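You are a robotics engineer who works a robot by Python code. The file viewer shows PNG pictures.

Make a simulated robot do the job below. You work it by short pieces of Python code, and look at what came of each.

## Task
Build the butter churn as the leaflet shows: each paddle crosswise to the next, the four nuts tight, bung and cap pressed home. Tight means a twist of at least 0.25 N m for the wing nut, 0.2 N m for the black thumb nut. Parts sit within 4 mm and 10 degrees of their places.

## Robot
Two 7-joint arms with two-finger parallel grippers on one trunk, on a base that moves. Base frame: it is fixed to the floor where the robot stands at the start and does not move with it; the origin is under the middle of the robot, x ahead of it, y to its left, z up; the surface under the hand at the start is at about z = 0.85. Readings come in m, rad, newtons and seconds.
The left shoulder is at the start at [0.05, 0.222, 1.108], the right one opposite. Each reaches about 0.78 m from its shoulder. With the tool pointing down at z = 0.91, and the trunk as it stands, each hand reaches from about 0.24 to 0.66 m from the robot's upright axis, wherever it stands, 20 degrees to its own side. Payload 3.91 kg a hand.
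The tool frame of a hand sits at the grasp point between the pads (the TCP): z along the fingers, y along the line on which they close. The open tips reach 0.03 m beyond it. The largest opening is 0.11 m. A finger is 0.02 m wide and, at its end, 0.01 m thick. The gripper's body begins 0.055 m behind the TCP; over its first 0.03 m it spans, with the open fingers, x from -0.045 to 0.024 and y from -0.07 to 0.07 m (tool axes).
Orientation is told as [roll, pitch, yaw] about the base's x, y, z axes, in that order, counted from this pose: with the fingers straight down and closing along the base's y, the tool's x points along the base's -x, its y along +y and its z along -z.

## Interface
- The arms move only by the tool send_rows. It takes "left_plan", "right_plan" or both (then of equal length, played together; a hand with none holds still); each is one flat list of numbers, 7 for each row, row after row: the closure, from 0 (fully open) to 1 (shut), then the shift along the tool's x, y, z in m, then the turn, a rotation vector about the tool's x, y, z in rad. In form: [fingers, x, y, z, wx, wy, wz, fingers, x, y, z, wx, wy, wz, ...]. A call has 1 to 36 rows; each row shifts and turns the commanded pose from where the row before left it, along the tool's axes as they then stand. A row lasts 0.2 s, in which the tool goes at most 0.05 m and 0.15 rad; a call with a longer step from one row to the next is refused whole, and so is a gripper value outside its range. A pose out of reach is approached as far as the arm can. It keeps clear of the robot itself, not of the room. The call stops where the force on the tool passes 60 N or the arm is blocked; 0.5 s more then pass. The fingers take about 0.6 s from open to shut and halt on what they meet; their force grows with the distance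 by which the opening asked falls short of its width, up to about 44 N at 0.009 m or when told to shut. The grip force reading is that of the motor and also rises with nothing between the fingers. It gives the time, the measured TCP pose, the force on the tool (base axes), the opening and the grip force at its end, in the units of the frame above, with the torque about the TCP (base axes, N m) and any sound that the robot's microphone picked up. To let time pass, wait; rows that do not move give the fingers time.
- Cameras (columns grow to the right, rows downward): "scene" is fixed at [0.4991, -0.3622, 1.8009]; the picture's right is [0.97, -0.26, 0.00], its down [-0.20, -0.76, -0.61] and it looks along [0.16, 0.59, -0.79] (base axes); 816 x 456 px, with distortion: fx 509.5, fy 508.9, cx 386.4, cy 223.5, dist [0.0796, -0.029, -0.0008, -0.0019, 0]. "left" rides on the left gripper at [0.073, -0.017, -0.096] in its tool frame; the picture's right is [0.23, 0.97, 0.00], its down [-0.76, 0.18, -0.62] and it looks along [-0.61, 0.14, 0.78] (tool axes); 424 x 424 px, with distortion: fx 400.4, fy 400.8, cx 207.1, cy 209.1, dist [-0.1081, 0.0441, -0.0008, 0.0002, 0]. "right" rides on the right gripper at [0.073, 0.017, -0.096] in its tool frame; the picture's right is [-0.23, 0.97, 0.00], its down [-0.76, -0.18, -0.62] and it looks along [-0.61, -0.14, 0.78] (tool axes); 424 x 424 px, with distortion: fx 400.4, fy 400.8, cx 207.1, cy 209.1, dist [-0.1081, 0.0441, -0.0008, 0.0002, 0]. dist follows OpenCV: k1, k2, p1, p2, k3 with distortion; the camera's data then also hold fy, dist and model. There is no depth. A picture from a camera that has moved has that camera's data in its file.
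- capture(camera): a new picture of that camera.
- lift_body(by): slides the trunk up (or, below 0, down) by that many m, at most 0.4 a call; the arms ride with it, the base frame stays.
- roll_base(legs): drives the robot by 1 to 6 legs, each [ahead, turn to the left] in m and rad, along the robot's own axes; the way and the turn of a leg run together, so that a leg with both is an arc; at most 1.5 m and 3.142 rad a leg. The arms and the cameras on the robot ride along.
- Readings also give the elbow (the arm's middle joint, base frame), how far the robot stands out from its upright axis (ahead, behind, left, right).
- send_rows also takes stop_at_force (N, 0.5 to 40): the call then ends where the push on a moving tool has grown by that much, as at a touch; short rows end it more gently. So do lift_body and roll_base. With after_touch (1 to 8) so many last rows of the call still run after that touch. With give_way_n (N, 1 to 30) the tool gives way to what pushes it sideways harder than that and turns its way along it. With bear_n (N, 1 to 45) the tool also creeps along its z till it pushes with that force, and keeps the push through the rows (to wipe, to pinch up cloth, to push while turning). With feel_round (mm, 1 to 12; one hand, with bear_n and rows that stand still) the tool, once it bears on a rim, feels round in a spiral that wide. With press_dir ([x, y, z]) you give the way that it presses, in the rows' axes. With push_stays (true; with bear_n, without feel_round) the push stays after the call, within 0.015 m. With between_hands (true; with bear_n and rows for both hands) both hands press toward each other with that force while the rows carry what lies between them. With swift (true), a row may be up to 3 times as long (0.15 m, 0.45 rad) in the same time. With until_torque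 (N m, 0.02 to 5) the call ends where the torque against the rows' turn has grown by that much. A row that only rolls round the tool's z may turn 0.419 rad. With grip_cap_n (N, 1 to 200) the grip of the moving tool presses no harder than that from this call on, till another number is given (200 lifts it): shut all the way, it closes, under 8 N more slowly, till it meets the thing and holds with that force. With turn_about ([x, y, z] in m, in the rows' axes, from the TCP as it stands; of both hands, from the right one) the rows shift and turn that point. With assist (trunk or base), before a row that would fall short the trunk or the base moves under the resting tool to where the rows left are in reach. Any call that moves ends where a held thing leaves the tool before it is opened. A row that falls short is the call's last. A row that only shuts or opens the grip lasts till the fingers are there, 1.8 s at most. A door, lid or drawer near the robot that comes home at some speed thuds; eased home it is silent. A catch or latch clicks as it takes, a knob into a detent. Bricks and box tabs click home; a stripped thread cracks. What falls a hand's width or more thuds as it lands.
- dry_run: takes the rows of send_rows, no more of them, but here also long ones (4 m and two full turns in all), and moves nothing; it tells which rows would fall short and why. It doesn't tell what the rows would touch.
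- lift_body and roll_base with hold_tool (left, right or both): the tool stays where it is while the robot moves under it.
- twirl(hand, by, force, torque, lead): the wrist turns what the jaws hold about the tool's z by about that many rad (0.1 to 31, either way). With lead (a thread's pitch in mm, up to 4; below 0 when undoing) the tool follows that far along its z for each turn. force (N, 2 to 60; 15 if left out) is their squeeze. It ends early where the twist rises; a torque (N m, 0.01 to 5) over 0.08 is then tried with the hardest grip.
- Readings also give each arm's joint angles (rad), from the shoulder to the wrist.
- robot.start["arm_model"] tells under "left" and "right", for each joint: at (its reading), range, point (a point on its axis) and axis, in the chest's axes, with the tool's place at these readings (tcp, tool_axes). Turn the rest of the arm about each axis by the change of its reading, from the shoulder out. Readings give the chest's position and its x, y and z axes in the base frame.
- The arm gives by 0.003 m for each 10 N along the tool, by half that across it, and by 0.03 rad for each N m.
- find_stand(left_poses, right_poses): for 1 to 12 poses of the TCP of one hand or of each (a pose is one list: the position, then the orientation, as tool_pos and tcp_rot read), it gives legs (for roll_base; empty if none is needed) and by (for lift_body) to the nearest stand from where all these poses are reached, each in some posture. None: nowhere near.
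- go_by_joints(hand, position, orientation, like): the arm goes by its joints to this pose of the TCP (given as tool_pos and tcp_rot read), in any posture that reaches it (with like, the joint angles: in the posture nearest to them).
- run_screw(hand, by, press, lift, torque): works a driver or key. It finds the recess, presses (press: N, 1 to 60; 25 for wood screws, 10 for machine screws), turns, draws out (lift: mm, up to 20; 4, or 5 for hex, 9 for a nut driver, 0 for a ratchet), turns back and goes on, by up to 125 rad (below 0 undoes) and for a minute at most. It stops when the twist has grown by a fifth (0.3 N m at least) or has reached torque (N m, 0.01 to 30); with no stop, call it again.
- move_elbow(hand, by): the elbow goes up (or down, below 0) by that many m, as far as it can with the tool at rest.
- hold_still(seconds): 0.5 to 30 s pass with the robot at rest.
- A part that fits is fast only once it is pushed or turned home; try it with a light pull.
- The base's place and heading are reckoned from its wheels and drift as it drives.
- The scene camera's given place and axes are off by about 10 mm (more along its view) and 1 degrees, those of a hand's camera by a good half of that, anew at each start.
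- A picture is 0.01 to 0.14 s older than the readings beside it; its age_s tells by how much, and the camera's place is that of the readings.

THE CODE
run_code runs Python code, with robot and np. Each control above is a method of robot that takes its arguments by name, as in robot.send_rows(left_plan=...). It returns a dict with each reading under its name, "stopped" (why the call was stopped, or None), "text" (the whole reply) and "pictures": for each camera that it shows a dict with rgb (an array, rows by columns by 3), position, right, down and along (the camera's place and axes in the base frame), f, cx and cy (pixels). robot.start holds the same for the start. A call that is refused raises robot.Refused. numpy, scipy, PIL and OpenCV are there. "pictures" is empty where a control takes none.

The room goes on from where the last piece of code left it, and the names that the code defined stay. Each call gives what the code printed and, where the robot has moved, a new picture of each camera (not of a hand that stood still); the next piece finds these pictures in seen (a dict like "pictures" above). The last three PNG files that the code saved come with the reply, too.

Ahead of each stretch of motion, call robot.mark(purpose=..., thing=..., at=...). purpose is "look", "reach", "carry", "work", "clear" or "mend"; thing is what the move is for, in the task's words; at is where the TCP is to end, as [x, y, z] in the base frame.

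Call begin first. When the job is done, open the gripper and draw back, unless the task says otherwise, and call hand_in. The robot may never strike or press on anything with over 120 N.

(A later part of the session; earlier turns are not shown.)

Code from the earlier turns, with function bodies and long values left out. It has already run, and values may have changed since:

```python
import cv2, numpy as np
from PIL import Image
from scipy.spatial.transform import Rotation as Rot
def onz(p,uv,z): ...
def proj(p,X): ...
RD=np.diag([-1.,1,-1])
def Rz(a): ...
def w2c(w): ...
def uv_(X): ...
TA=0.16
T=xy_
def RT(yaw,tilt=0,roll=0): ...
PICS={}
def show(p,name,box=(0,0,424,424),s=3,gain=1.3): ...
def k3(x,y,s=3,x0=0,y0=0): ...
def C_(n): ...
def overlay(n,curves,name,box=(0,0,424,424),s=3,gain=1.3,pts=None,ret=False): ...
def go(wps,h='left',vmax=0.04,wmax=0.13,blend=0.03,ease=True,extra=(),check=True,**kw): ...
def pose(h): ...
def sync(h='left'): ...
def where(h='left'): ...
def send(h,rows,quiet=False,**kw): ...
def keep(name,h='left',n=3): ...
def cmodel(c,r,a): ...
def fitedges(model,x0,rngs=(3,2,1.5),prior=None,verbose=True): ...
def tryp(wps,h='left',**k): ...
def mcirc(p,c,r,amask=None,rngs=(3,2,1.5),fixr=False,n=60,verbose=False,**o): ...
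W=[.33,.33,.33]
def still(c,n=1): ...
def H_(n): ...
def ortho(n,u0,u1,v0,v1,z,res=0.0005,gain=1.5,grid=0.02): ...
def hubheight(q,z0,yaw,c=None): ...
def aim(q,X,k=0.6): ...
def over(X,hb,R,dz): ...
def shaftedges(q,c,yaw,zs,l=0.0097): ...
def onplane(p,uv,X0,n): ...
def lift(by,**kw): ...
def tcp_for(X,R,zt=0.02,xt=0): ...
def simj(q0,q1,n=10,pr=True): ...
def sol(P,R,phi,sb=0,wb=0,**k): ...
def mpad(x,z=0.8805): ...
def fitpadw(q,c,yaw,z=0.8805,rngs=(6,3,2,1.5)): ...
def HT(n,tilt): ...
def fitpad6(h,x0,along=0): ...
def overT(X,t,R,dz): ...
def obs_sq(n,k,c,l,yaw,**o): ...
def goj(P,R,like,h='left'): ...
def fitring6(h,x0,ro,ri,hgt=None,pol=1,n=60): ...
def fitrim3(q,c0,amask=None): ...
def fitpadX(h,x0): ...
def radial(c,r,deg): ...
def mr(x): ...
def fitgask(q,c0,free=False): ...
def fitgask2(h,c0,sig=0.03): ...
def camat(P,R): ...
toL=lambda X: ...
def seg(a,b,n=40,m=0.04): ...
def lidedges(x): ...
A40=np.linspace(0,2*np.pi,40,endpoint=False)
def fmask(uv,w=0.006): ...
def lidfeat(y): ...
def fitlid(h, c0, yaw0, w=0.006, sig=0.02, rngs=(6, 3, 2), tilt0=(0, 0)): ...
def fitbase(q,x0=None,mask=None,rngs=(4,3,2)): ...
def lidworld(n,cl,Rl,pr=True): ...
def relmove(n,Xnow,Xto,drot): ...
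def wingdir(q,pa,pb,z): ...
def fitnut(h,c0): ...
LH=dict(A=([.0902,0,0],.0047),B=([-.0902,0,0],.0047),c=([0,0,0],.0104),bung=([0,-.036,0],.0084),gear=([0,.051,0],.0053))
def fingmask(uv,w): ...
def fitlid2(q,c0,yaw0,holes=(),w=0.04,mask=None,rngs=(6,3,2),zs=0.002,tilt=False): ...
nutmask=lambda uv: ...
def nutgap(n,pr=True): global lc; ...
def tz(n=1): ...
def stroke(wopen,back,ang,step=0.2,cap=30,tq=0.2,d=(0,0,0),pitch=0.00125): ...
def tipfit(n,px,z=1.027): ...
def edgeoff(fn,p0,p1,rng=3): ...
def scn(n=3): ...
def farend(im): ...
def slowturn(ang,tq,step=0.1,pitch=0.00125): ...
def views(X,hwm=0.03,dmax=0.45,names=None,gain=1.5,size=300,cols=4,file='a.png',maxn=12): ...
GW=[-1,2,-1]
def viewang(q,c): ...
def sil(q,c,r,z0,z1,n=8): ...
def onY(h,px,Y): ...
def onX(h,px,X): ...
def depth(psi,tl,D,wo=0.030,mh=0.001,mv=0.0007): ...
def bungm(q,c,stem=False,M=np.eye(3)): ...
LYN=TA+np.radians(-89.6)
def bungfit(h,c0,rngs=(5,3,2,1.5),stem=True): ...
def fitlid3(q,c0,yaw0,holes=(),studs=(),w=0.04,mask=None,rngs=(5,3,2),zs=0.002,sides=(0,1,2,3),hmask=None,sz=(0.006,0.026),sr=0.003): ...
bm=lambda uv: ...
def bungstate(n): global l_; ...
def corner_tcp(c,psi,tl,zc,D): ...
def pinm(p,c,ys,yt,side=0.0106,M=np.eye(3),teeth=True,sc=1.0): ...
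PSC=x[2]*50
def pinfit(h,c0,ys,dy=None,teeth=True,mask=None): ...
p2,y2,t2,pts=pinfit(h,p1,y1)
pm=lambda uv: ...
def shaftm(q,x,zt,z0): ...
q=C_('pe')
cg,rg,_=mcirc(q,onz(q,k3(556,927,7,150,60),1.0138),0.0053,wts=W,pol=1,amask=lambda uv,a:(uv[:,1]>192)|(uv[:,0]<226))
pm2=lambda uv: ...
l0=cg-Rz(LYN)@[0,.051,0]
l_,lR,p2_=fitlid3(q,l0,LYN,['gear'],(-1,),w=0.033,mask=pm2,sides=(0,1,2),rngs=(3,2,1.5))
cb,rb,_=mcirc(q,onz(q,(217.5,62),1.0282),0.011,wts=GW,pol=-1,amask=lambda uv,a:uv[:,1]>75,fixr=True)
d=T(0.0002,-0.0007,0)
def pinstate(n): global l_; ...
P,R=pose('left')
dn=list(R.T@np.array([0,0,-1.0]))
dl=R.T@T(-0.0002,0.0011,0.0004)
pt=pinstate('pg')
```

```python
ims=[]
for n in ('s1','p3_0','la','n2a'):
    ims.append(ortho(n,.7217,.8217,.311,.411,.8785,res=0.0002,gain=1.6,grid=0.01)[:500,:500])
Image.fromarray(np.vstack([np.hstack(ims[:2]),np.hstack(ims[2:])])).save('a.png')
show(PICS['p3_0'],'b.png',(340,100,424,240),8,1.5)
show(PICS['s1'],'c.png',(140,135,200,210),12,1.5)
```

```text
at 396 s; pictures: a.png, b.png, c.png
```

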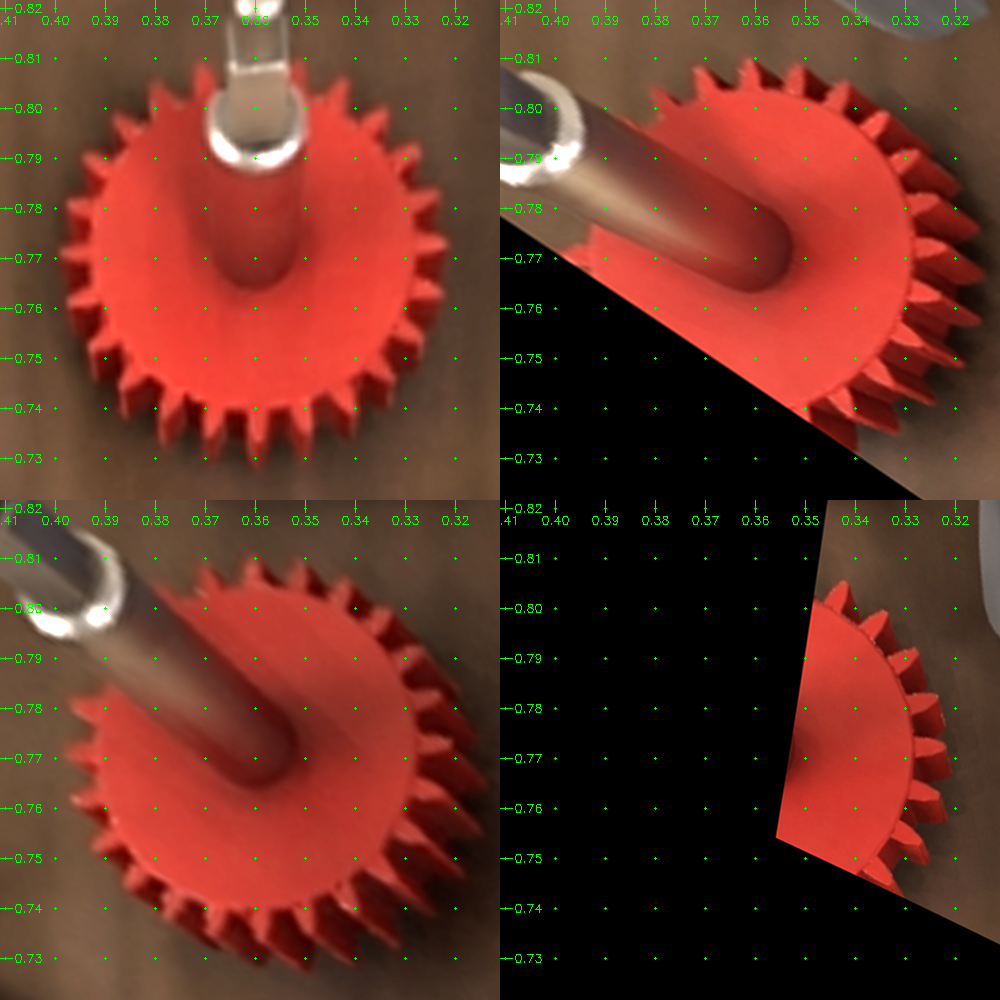

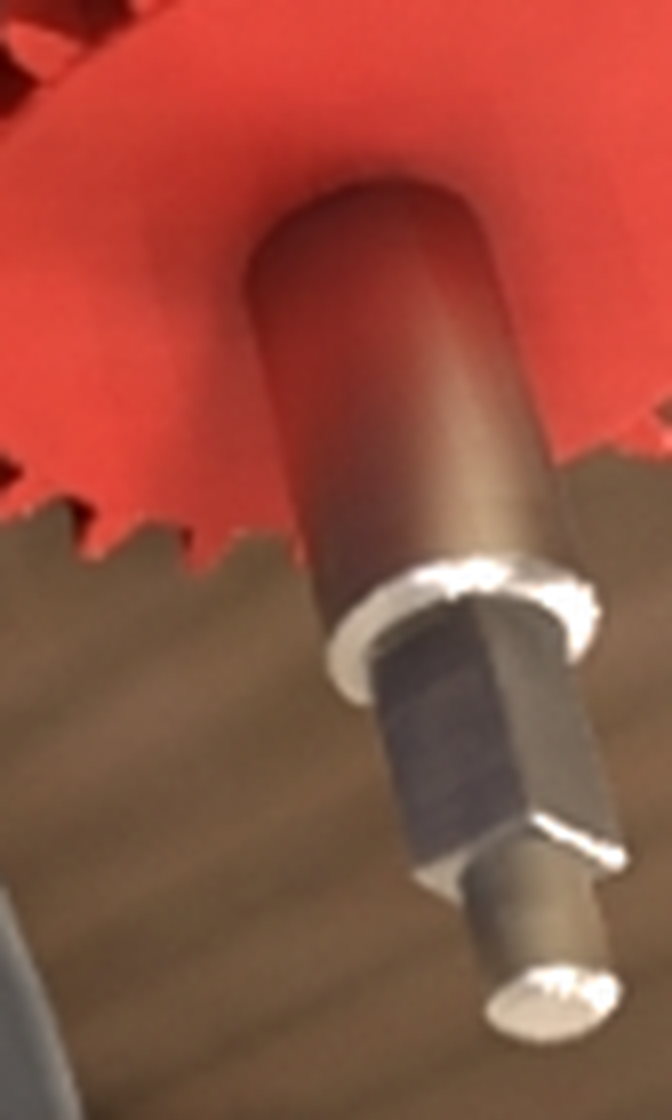

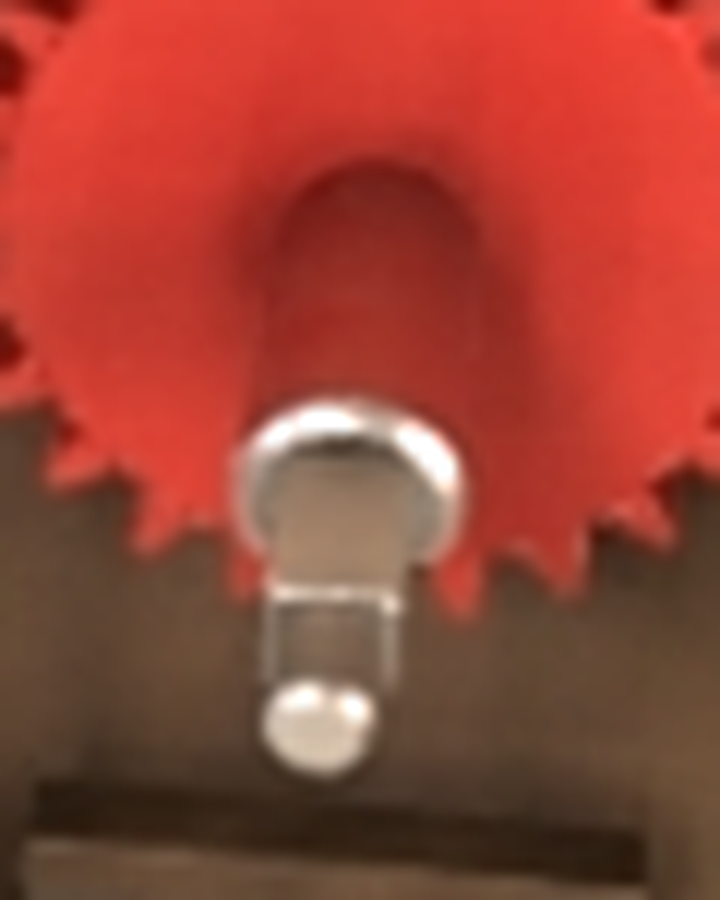

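```python
P,R=pose('left');GE=T(.7717,.3603,.8785);Rp=RT(1,0);Pp=np.array([GE[0],GE[1],0.9155]);c=w2c(0.036)
wps=[(P+[0,0,0.05],R,w2c(0.043)),(T(.56,.15,1.105),RT(-10,16),c),(T(.66,.27,1.05),RT(-4,6),c),(Pp+[0,0,0.085],Rp,c),(Pp+[0,0,0.006],Rp,c,0.02)]
if tryp(wps):
    robot.mark(purpose='clear',thing='pinion',at=list(P+[0,0,0.05]))
    r=send('left',still(w2c(0.043),1),quiet=True)
    robot.mark(purpose='reach',thing='red gear',at=list(Pp))
    r=go(wps,blend=0.02)
    keep('ga');show(PICS['ga'],'a.png',s=2.5,gain=1.2)
    show(robot.capture(camera='scene')['pictures']['scene'],'b.png',(280,260,370,340),10,1.0)
```

```text
18 every row is in reach
t=400.2 left F [0.4 0.4 0.6] T [ 0.01 -0.    0.02] w 0.0366 gf 0.0 elb [0.56 0.55 1.17] q [1.857, 1.686, -2.07, 1.363, 1.58, -1.356, 0.817] chest z 1.189 stopped: None
   cmd  [0.7717 0.3603 0.9215] roll 0.00 tilt -0.00 yaw 1.00
   read [0.7721 0.3625 0.9233] roll 0.34 tilt 0.11 yaw 0.86
   cam  [0.7707 0.3623 0.9211] roll 0.27 tilt 0.01 yaw 0.90
at 400 s; pictures: scene, left, a.png, b.png
```

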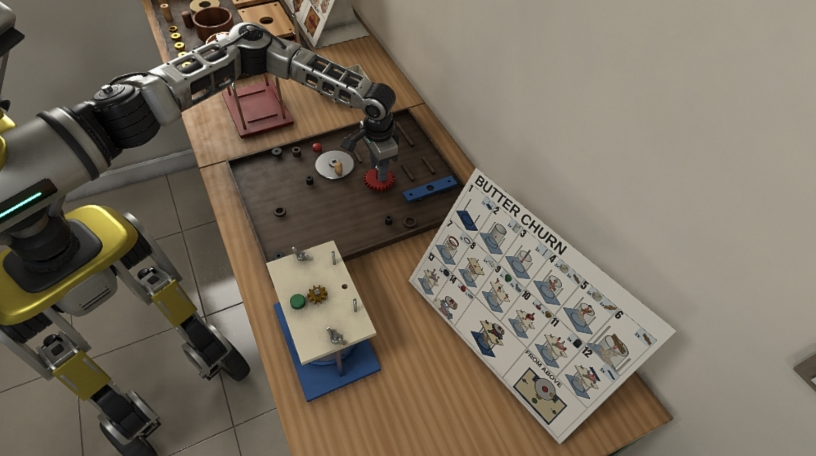

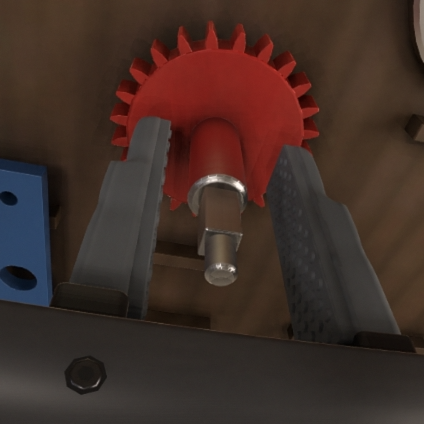

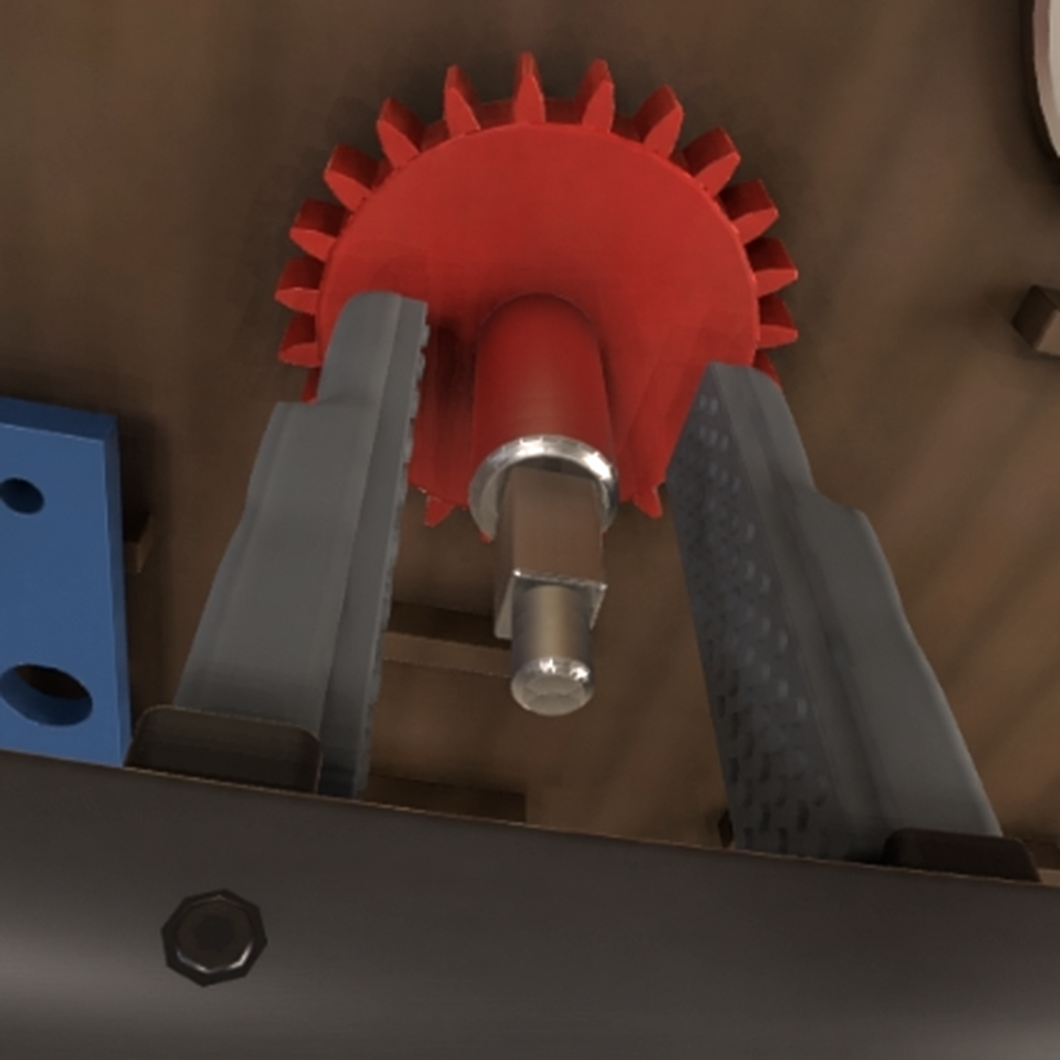

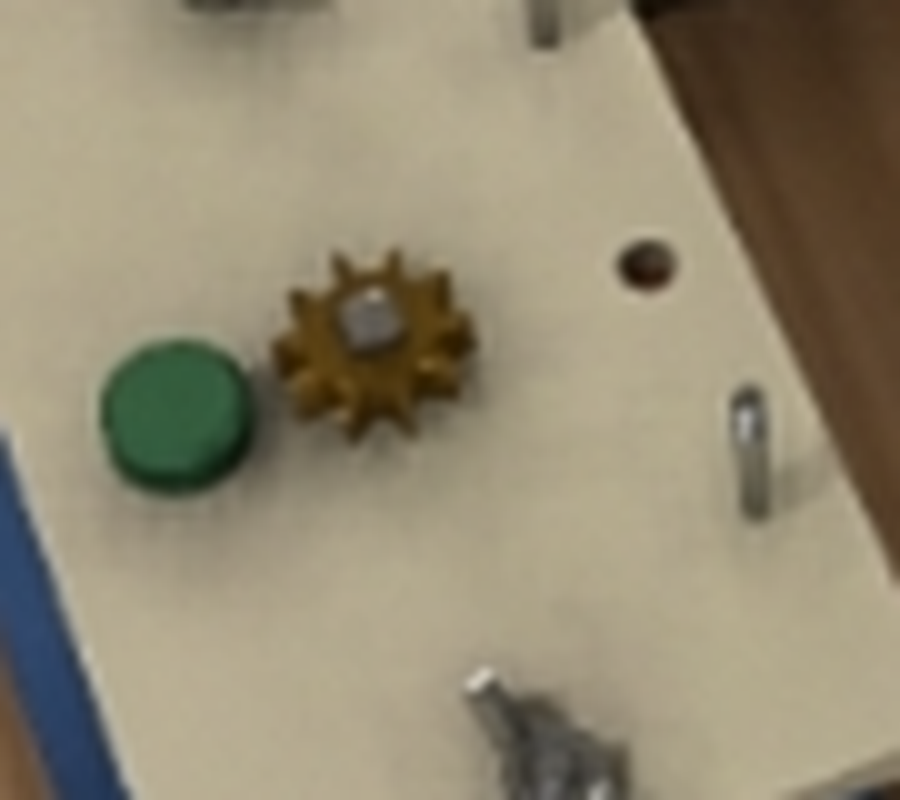

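```python
q=C_('ga');RW=[2,-1,-1]
def gearm(p,c,yt,M=np.eye(3),rr=0.0322,rt=0.0385,ks=range(6,19)):
    a=np.concatenate([yt+np.radians(15*k+7.5+np.array([-2,0,2])) for k in list(ks)[:-1]])
    X,Tn=cmodel([0,0,0],rr,a);L=[(p,X@M.T+c,Tn@M.T,dict(wts=[1,0,0],pol=-1,minG=2))]
    Xs=[];Ts=[]
    for k in ks:
        Rm=Rz(yt+np.radians(15*k))
        for a_,b_ in (([rr+.002,-.0020,0],[rt-.0008,-.00085,0]),([rt-.0008,.00085,0],[rr+.002,.0020,0])):
            X,Tn=seg(a_,b_,3,0.1);Xs.append(X@Rm.T);Ts.append(Tn@Rm.T)
    L.append((p,np.vstack(Xs)@M.T+c+M@[0,0,-0.0003],np.vstack(Ts)@M.T,dict(wts=[1,0,0],pol=-1,minG=2)))
    return L
x,pts=fitedges(lambda x:gearm(q,np.array([x[0],x[1],.8785]),x[2]*30,rr=x[3],rt=x[4]),[GE[0],GE[1],(TA+0.017)/30,.0322,.0385],rngs=(5,3,2,1.5))
GE=np.array([x[0],x[1],.8785]);gyt=x[2]*30;GRR,GRT=x[3:5];print(uv_(GE),np.degrees(gyt-TA),GRR,GRT,'tP',uv_(q['tP']))
def zon(q,c,px,off=(0,0)):
    zs=np.arange(c[2]-0.03,c[2]+0.09,0.0002);uv=proj(q,np.c_[np.full(len(zs),c[0]+off[0]),np.full(len(zs),c[1]+off[1]),zs]);i=np.argmin(np.linalg.norm(uv-px,axis=1));return round(zs[i],4),(uv[i]-px).round(1)
print('shoulder',zon(q,GE,k3(545,497,2.5)),'sq top',zon(q,GE,k3(551,610,2.5)),'tip',zon(q,GE,k3(553,690,2.5)))
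overlay('ga',[m[1] for m in gearm(q,GE,gyt,rr=GRR,rt=GRT)]+[cmodel(GE,0.009,A40)[0],cmodel(GE-[0,0,0.01],GRT,np.linspace(0,6.28,120))[0]],'a.png',(100,10,330,160),5,1.5)
```

```text
fit n=109 med|e|=0.13
[0.7706 0.3606 0.8785] 1.2866841761510863 0.03229406614744487 0.03873530481551979 tP [0.7707 0.3623 0.9211]
shoulder (np.float64(0.9151), array([-0.5, -0.2])) sq top (np.float64(0.9343), array([-1. , -0.1])) tip (np.float64(0.9453), array([-0.5,  0.2]))
at 400 s; pictures: a.png
```

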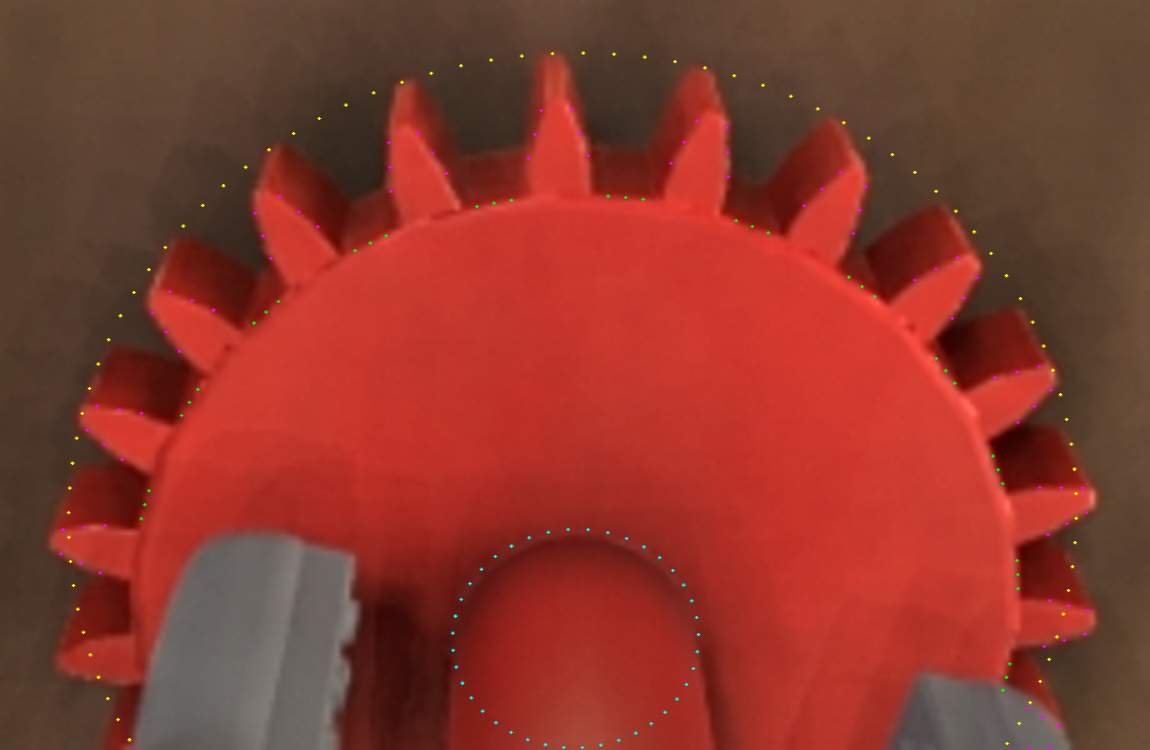

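```python
P,R=pose('left');d=np.array([GE[0],GE[1],0.9150])-q['tP']
r=go([(P+d*[0.9,0.9,1],R,w2c(0.026),0.003)],blend=0,ease=False,extra=still(w2c(0.026),1))
r=send('left',still(1.0,1),grip_cap_n=200)
def gearfit(h,c0,yt,mask=None):
    def m(y):
        M=Rot.from_rotvec([y[4]*30,y[5]*30,0]).as_matrix();return gearm(h,y[:3],y[3]*30,M,GRR,GRT,ks=range(7,18))
    y,pts=fitedges(m,[*c0,yt/30,0,0],rngs=(4,3,2,1.5),prior=lambda y:np.r_[y[4:]*30/0.02*0.3,(y[2]-c0[2])/0.002*0.3]);return y[:3],y[3]*30,np.degrees(y[4:]*30),pts
keep('gb');h=H_('gb');g1,gy1,gt1,pts=gearfit(h,[0,0,-0.0365],gyt-TA-np.radians(0.9));print(g1,np.degrees(gy1),gt1)
assert 0.014<r['left_grip_width']<0.019 and np.abs(gt1).max()<2
LCN=T(.5097,.0221,1.0143);GH=LCN+Rz(LYN)@[0,.051,0]
psi=-0.5-np.degrees(gy1);Rt=RT(psi,0);Pt=GH+[0,0,0.022+0.006]-Rt@(RD.T@g1);print(psi,uv_(Pt))
sync();P,R=pose('left')
robot.mark(purpose='carry',thing='red gear',at=list(Pt-[0,0,0.016]))
r=go([(P+[0,0,0.03],R,1.0,0.012),(P+T(-0.01,-0.01,0.09),R,1.0),(T(.64,.22,1.10),Rt,1.0),(T(.575,.11,1.135),Rt,1.0),(Pt+[0,0,0.052],Rt,1.0),(Pt,Rt,1.0,0.012)],blend=0.015)
keep('gc');h=H_('gc');g2,gy2,gt2,pts=gearfit(h,g1,gy1);print(g2,np.degrees(gy2),gt2)
overlay('gc',[],'a.png',s=2.5,gain=1.1,pts=pts)
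```

```text
t=401.1 left F [ 1.  -0.7 -0.7] T [ 0.01 -0.01  0.06] w 0.0257 gf 0.0 elb [0.56 0.55 1.17] q [1.847, 1.679, -2.08, 1.361, 1.587, -1.335, 0.82] chest z 1.189 stopped: None
   cmd  [0.7717 0.3587 0.9154] roll 0.00 tilt -0.00 yaw 1.00
   read [0.7712 0.3606 0.9179] roll 0.23 tilt 0.11 yaw 0.92
   cam  [0.7705 0.3607 0.9174] roll 0.18 tilt 0.18 yaw 0.95
t=401.7 left F [ 0.1 -0.1  0.7] T [-0.02 -0.01 -0.01] w 0.0176 gf 43.9 elb [0.56 0.55 1.17] q [1.847, 1.679, -2.08, 1.361, 1.588, -1.335, 0.82] chest z 1.189 stopped: None
   fit n=99 med|e|=0.12
[ 0.0009 -0.0003 -0.0377] 0.18987042462326928 [-0.6477  0.4663]
-0.6898704246232693 [0.5598 0.0228 1.08  ]
t=406.2 left F [-0.9 -0.3 -4.8] T [0.03 0.02 0.01] w 0.0176 gf 44.7 elb [0.57 0.31 1.25] q [1.902, 0.819, -1.826, 1.4, 1.799, -1.604, 1.665] chest z 1.1896 stopped: None
   cmd  [0.5598 0.0228 1.08  ] roll 0.00 tilt -0.00 yaw -0.69
   read [0.5645 0.0225 1.0787] roll 0.17 tilt -0.34 yaw -0.52
   cam  [0.563  0.0228 1.0775] roll 0.25 tilt -0.25 yaw -0.45
   fit n=93 med|e|=0.33
[ 0.001  -0.0002 -0.0378] 0.26358315640593155 [-0.1763  0.2107]
at 406 s; pictures: scene, left, a.png
```

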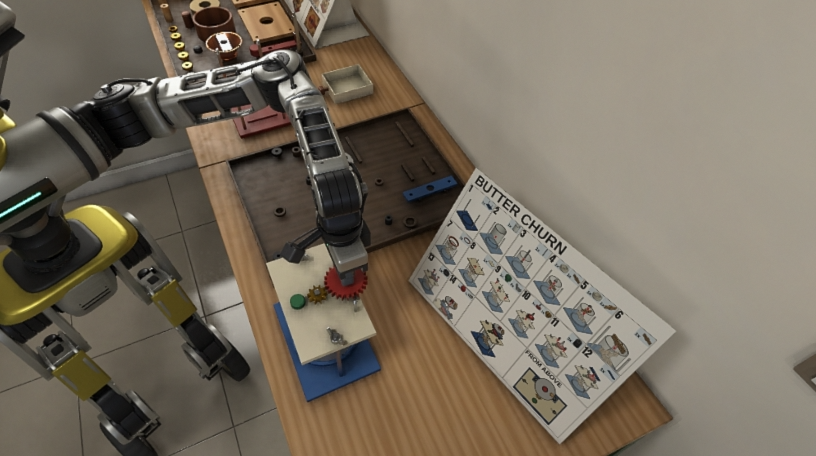

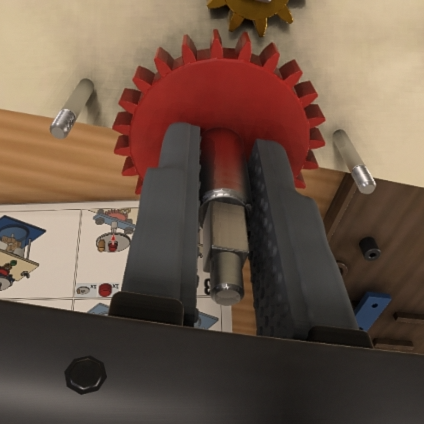

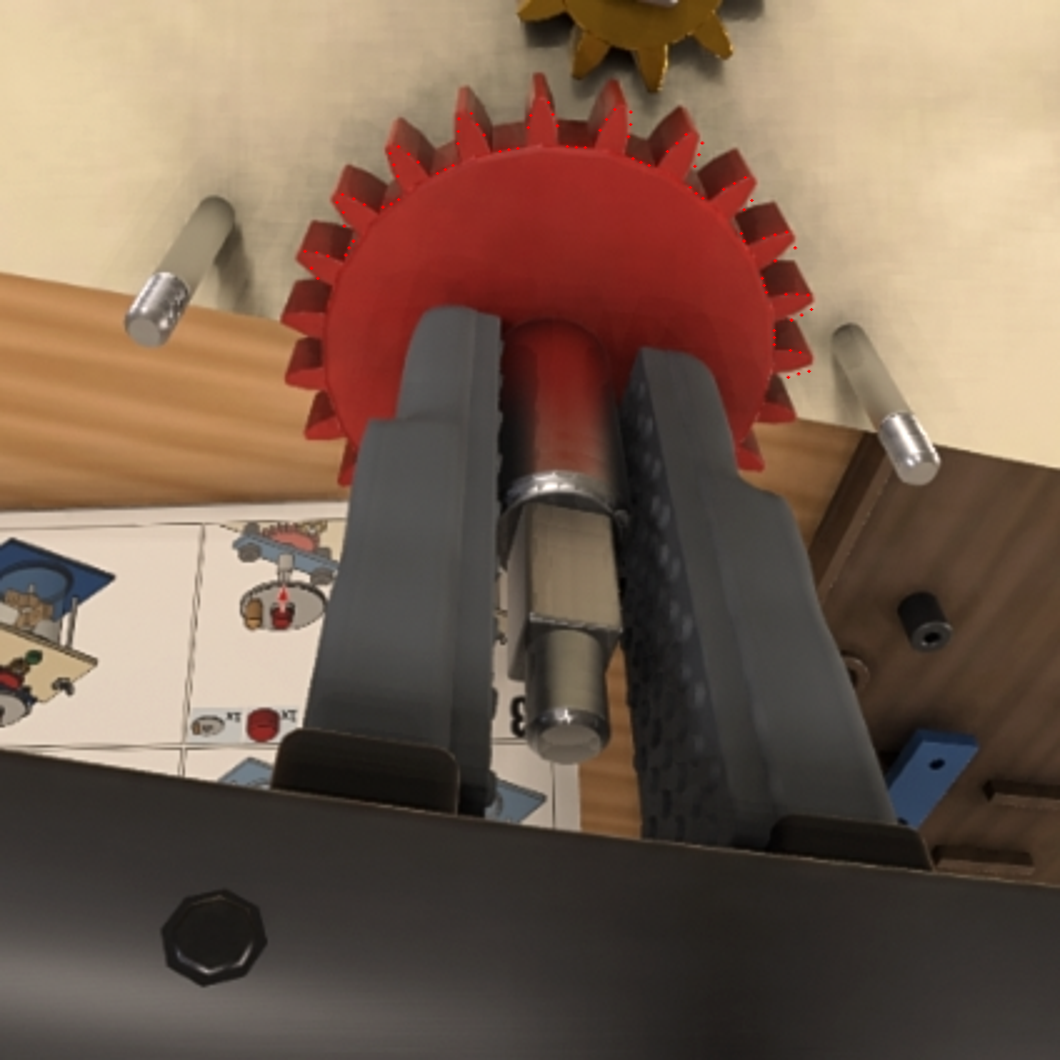

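```python
q=C_('gc')
gm=lambda uv:~((uv[:,0]>110)&(uv[:,0]<328)&(uv[:,1]>25))
def studtips(q,l_,lR,hs=0.04):
    out=[]
    for s in (1,-1):
        c=l_+lR@[s*0.053,0.051,hs];c,r_,_=mcirc(q,c,0.0022,rngs=(3,2),minG=2);out.append(c)
    return out
l_,lR,pts=fitlid3(q,LCN,LYN,[],(1,-1),w=0.0,mask=gm,sides=(1,),sz=(0.004,0.028))
M=q['tR']@RD.T;gw=q['tP']+M@g2;GH=l_+lR@[0,.051,0]
gyw=np.arctan2((M@Rz(gy2))[1,0],(M@Rz(gy2))[0,0])
print('gear top',uv_(gw),'pin end',uv_(gw+M@[0,0,-0.022]),'hole',uv_(GH),'gear yaw',np.degrees(gyw-TA))
def pint(x):
    L=pinm(q,np.array([x[0],x[1],l_[2]+0.011]),0,x[2]*30,sc=PSC)[1];k=proj(q,pinm(q,l_+[0,0,0.011],0,TA+np.radians(20.6),sc=PSC)[1][1])[:,1]>4
    return [(q,L[1][k],L[2][k],dict(wts=[0,0,1],pol=0,minG=2))]
x,p2_=fitedges(pint,[l_[0],l_[1],(TA+np.radians(20.6))/30],rngs=(4,3,2));print('pinion',uv_([x[0],x[1],0]),'tooth',np.degrees(x[2]*30-TA))
overlay('gc',[pint(x)[0][1]]+[cmodel(l_+lR@[s*0.053,0.051,z],0.003,A40)[0] for s in(1,-1) for z in (0,0.039)],'a.png',(30,0,400,210),3.2,1.1,pts=pts)
```

```text
fit n=86 med|e|=0.09
lid [0.51   0.0221 1.0138] -89.61
gear top [0.5638 0.0227 1.0396] pin end [0.5637 0.0228 1.0176] hole [0.561  0.0224 1.0138] gear yaw -0.18976469206429394
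   fit n=19 med|e|=0.17
pinion [0.5103 0.0226 0.    ] tooth 20.833784865468726
at 406 s; pictures: a.png
```

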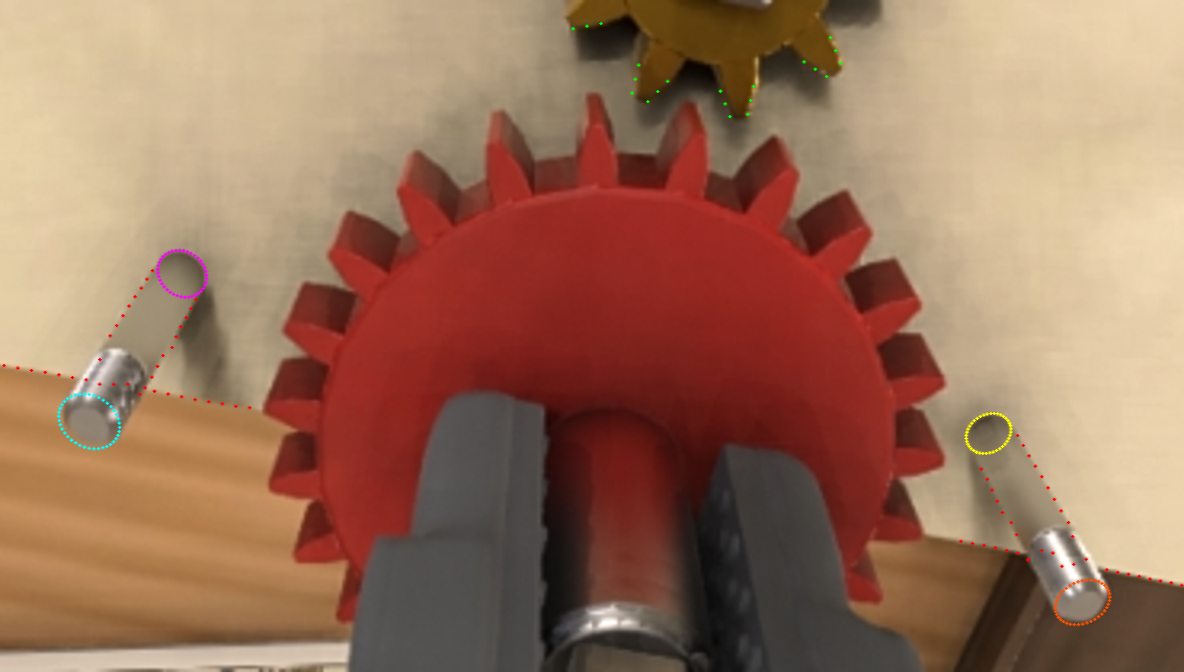

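```python
P1,R1_=relmove('gc',gw,gw+T(-0.0025,-0.0003,-0.001),T(0,0,np.radians(-0.4)))
r=go([(P1,R1_,1.0,0.0012),(P1+[0,0,-0.006],R1_,1.0,0.0015),(P1+[0,0,-0.018],R1_,1.0,0.003)],blend=0,ease=False,stop_at_force=4)
def gearstate(n):
    global l_
    keep(n);q=C_(n);h=H_(n);g3,gy3,gt3,pts=gearfit(h,g1,gy1);print('in hand',g3,np.degrees(gy3),gt3)
    l_,lR,p2_=fitlid3(q,l_,LYN,[],(1,-1),w=0.0,mask=gm,sides=(1,),sz=(0.004,0.028))
    M=q['tR']@RD.T;gw=q['tP']+M@g2;GH=l_+lR@[0,.051,0];print('gear top rel hole',uv_(gw-GH),'pin',uv_(gw+M@[0,0,-0.022]-GH))
    overlay(n,[],'a.png',(20,0,410,230),3,1.1,pts=p2_);return gw,GH
gw,GH=gearstate('gd')
```

```text
t=408.2 left F [-0.1  0.6 -4.3] T [0.05 0.03 0.  ] w 0.0176 gf 44.3 elb [0.57 0.31 1.26] q [1.897, 0.819, -1.826, 1.421, 1.789, -1.593, 1.676] chest z 1.1896 stopped: stopped in row 8 (left hand): the force on the tool changed by as much as was asked; the commanded pose now lies on the row's line, as far along as the tool got
    stopped in row 8 (left hand): the force on the tool changed by as much as was asked; the commanded pose now lies on the row's line, as far along as the tool got
   cmd  [0.5591 0.0228 1.074 ] roll 0.16 tilt 0.11 yaw -0.96
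   read [0.5596 0.0236 1.0733] roll 0.17 tilt 0.06 yaw -1.03
   cam  [0.5585 0.0219 1.0747] roll 0.14 tilt 0.16 yaw -0.89
   fit n=88 med|e|=0.29
in hand [ 0.0014  0.0002 -0.0384] 0.4230893151058441 [ 0.5485 -1.497 ]
   fit n=89 med|e|=0.11
lid [0.5095 0.0219 1.0154] -89.61
gear top rel hole [-0.0009 -0.0005  0.0215] pin [-0.0008 -0.0004 -0.0005]
at 408 s; pictures: scene, left, a.png
```

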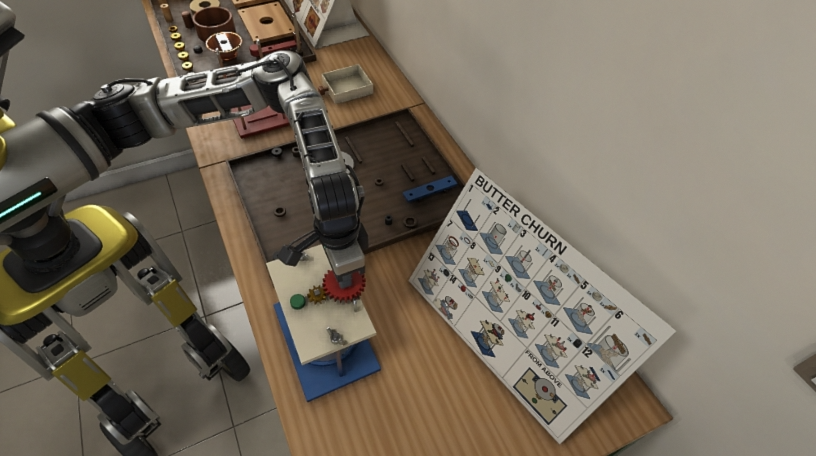

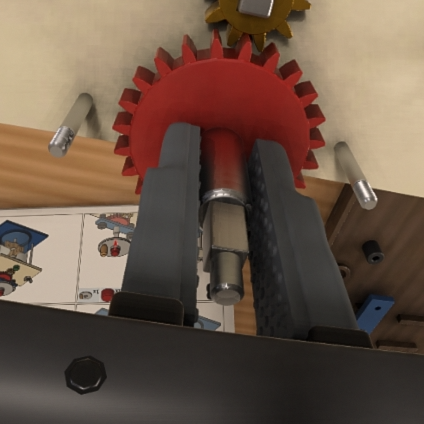

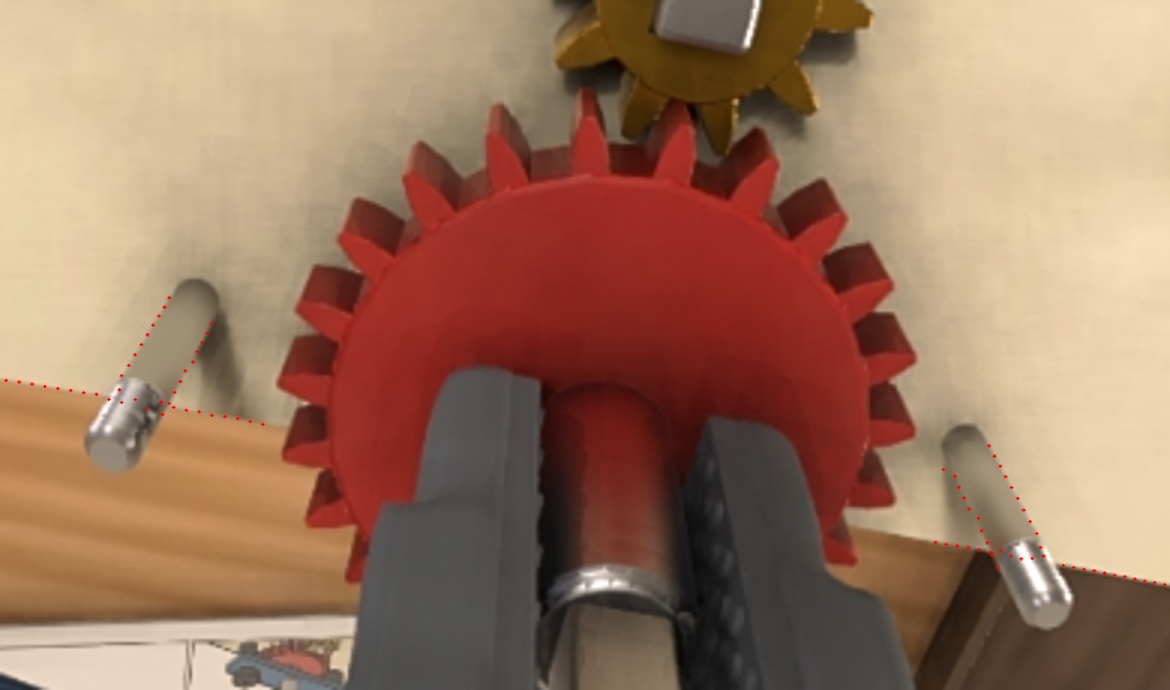

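```python
P,R=pose('left');dl=R.T@T(0.0005,0.0003,0.0)
r=send('left',[[1.0,*dl,0,0,0]],quiet=True)
r=send('left',still(1.0,10),bear_n=6,feel_round=2);where()
gw,GH=gearstate('ge')
```

```text
t=426.2 left F [-2.5  0.7  2.6] T [ 0.15  0.27 -0.05] w 0.0176 gf 44.0 elb [0.58 0.32 1.24] q [1.836, 0.84, -1.754, 1.443, 1.731, -1.599, 1.719] chest z 1.1896 stopped: None
    the left tool went since the first touch: [0.0001, 0.0011, 0.0004]
   cmd  [0.5596 0.0225 1.0668] roll -0.68 tilt 0.68 yaw 0.76
   read [0.5603 0.0227 1.0662] roll -0.69 tilt 0.63 yaw 0.74
   cam  [0.5589 0.0222 1.0673] roll -0.68 tilt 0.74 yaw 0.78
   fit n=92 med|e|=0.23
in hand [ 0.0009 -0.0001 -0.0378] 0.28456839757621244 [-0.2749  0.6424]
   fit n=88 med|e|=0.12
lid [0.5097 0.0205 1.016 ] -88.94
gear top rel hole [-0.0003  0.0002  0.0135] pin [-0.     -0.0001 -0.0084]
at 426 s; pictures: scene, left, a.png
```

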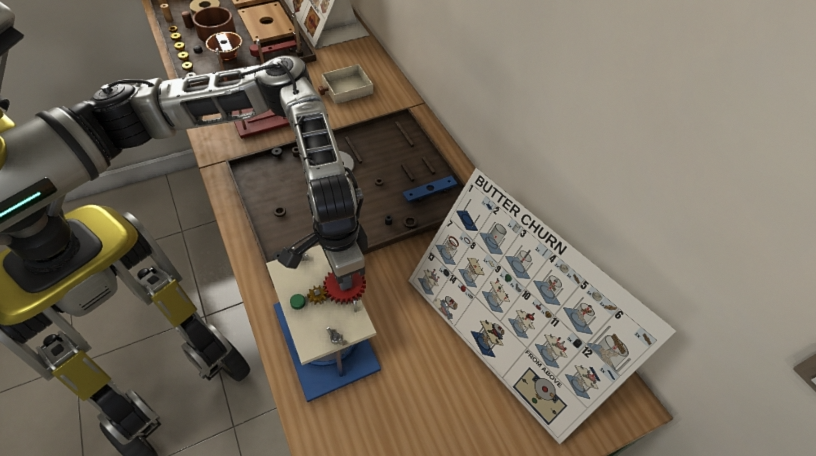

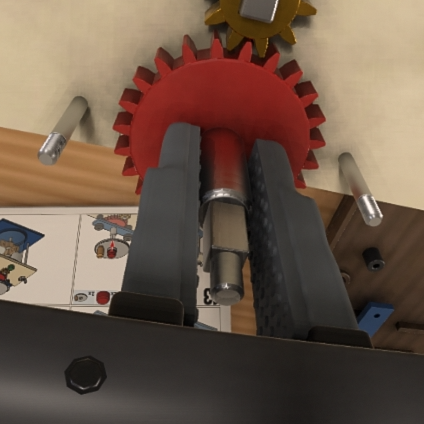

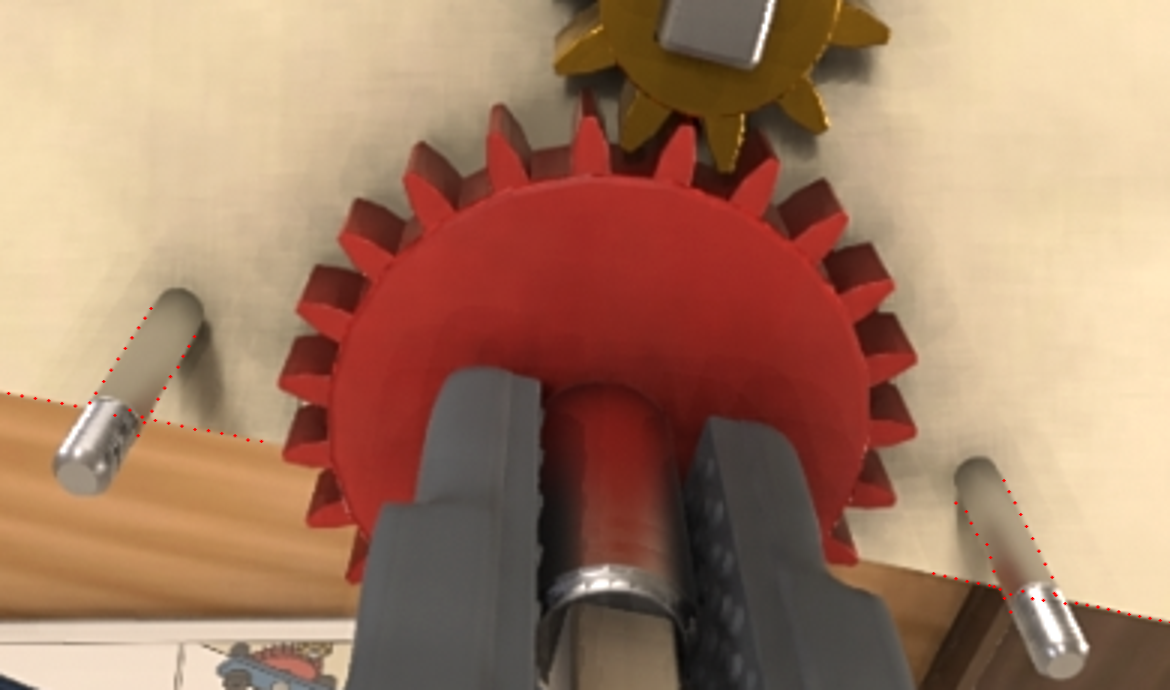

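```python
sync();P,R=pose('left');SP1=T(.7426,.2367,.877);Rp=RT(-50,0);Pp=np.array([SP1[0],SP1[1],0.893]);c=w2c(0.038)
wps=[(P+T(0.004,0,0.035),R,c),(P+T(0.05,0.005,0.04),R,c),(T(.69,.15,1.05),RT(-30,0),c),(Pp+[0,0,0.075],Rp,c),(Pp+[0,0,0.024],Rp,c,0.02)]
if tryp(wps):
    robot.mark(purpose='clear',thing='red gear',at=list(P+T(0.05,0,0.04)))
    r=send('left',still(c,1))
    robot.mark(purpose='reach',thing='black spacer',at=list(Pp))
    r=go(wps,blend=0.012)
    keep('sa');show(PICS['sa'],'a.png',s=2.5,gain=1.5)
    show(robot.capture(camera='scene')['pictures']['scene'],'b.png',(280,240,380,340),10,1.0)
```

```text
13 every row is in reach
t=427.1 left F [-0.4 -0.6 -0.1] T [-0.   -0.02  0.02] w 0.0377 gf 0.1 elb [0.58 0.31 1.24] q [1.836, 0.838, -1.752, 1.436, 1.733, -1.602, 1.716] chest z 1.1896 stopped: None
t=430.2 left F [ 0.3  0.4 -0.1] T [ 0.    0.   -0.01] w 0.0377 gf 0.1 elb [0.59 0.47 1.18] q [1.571, 1.379, -1.866, 1.326, 1.646, -1.283, 0.173] chest z 1.1898 stopped: None
   cmd  [0.7426 0.2367 0.917 ] roll 0.00 tilt -0.00 yaw -50.00
   read [0.7475 0.2354 0.9137] roll -0.06 tilt -0.00 yaw -50.36
   cam  [0.7449 0.2342 0.9129] roll -0.09 tilt 0.02 yaw -50.37
at 430 s; pictures: scene, left, a.png, b.png
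```

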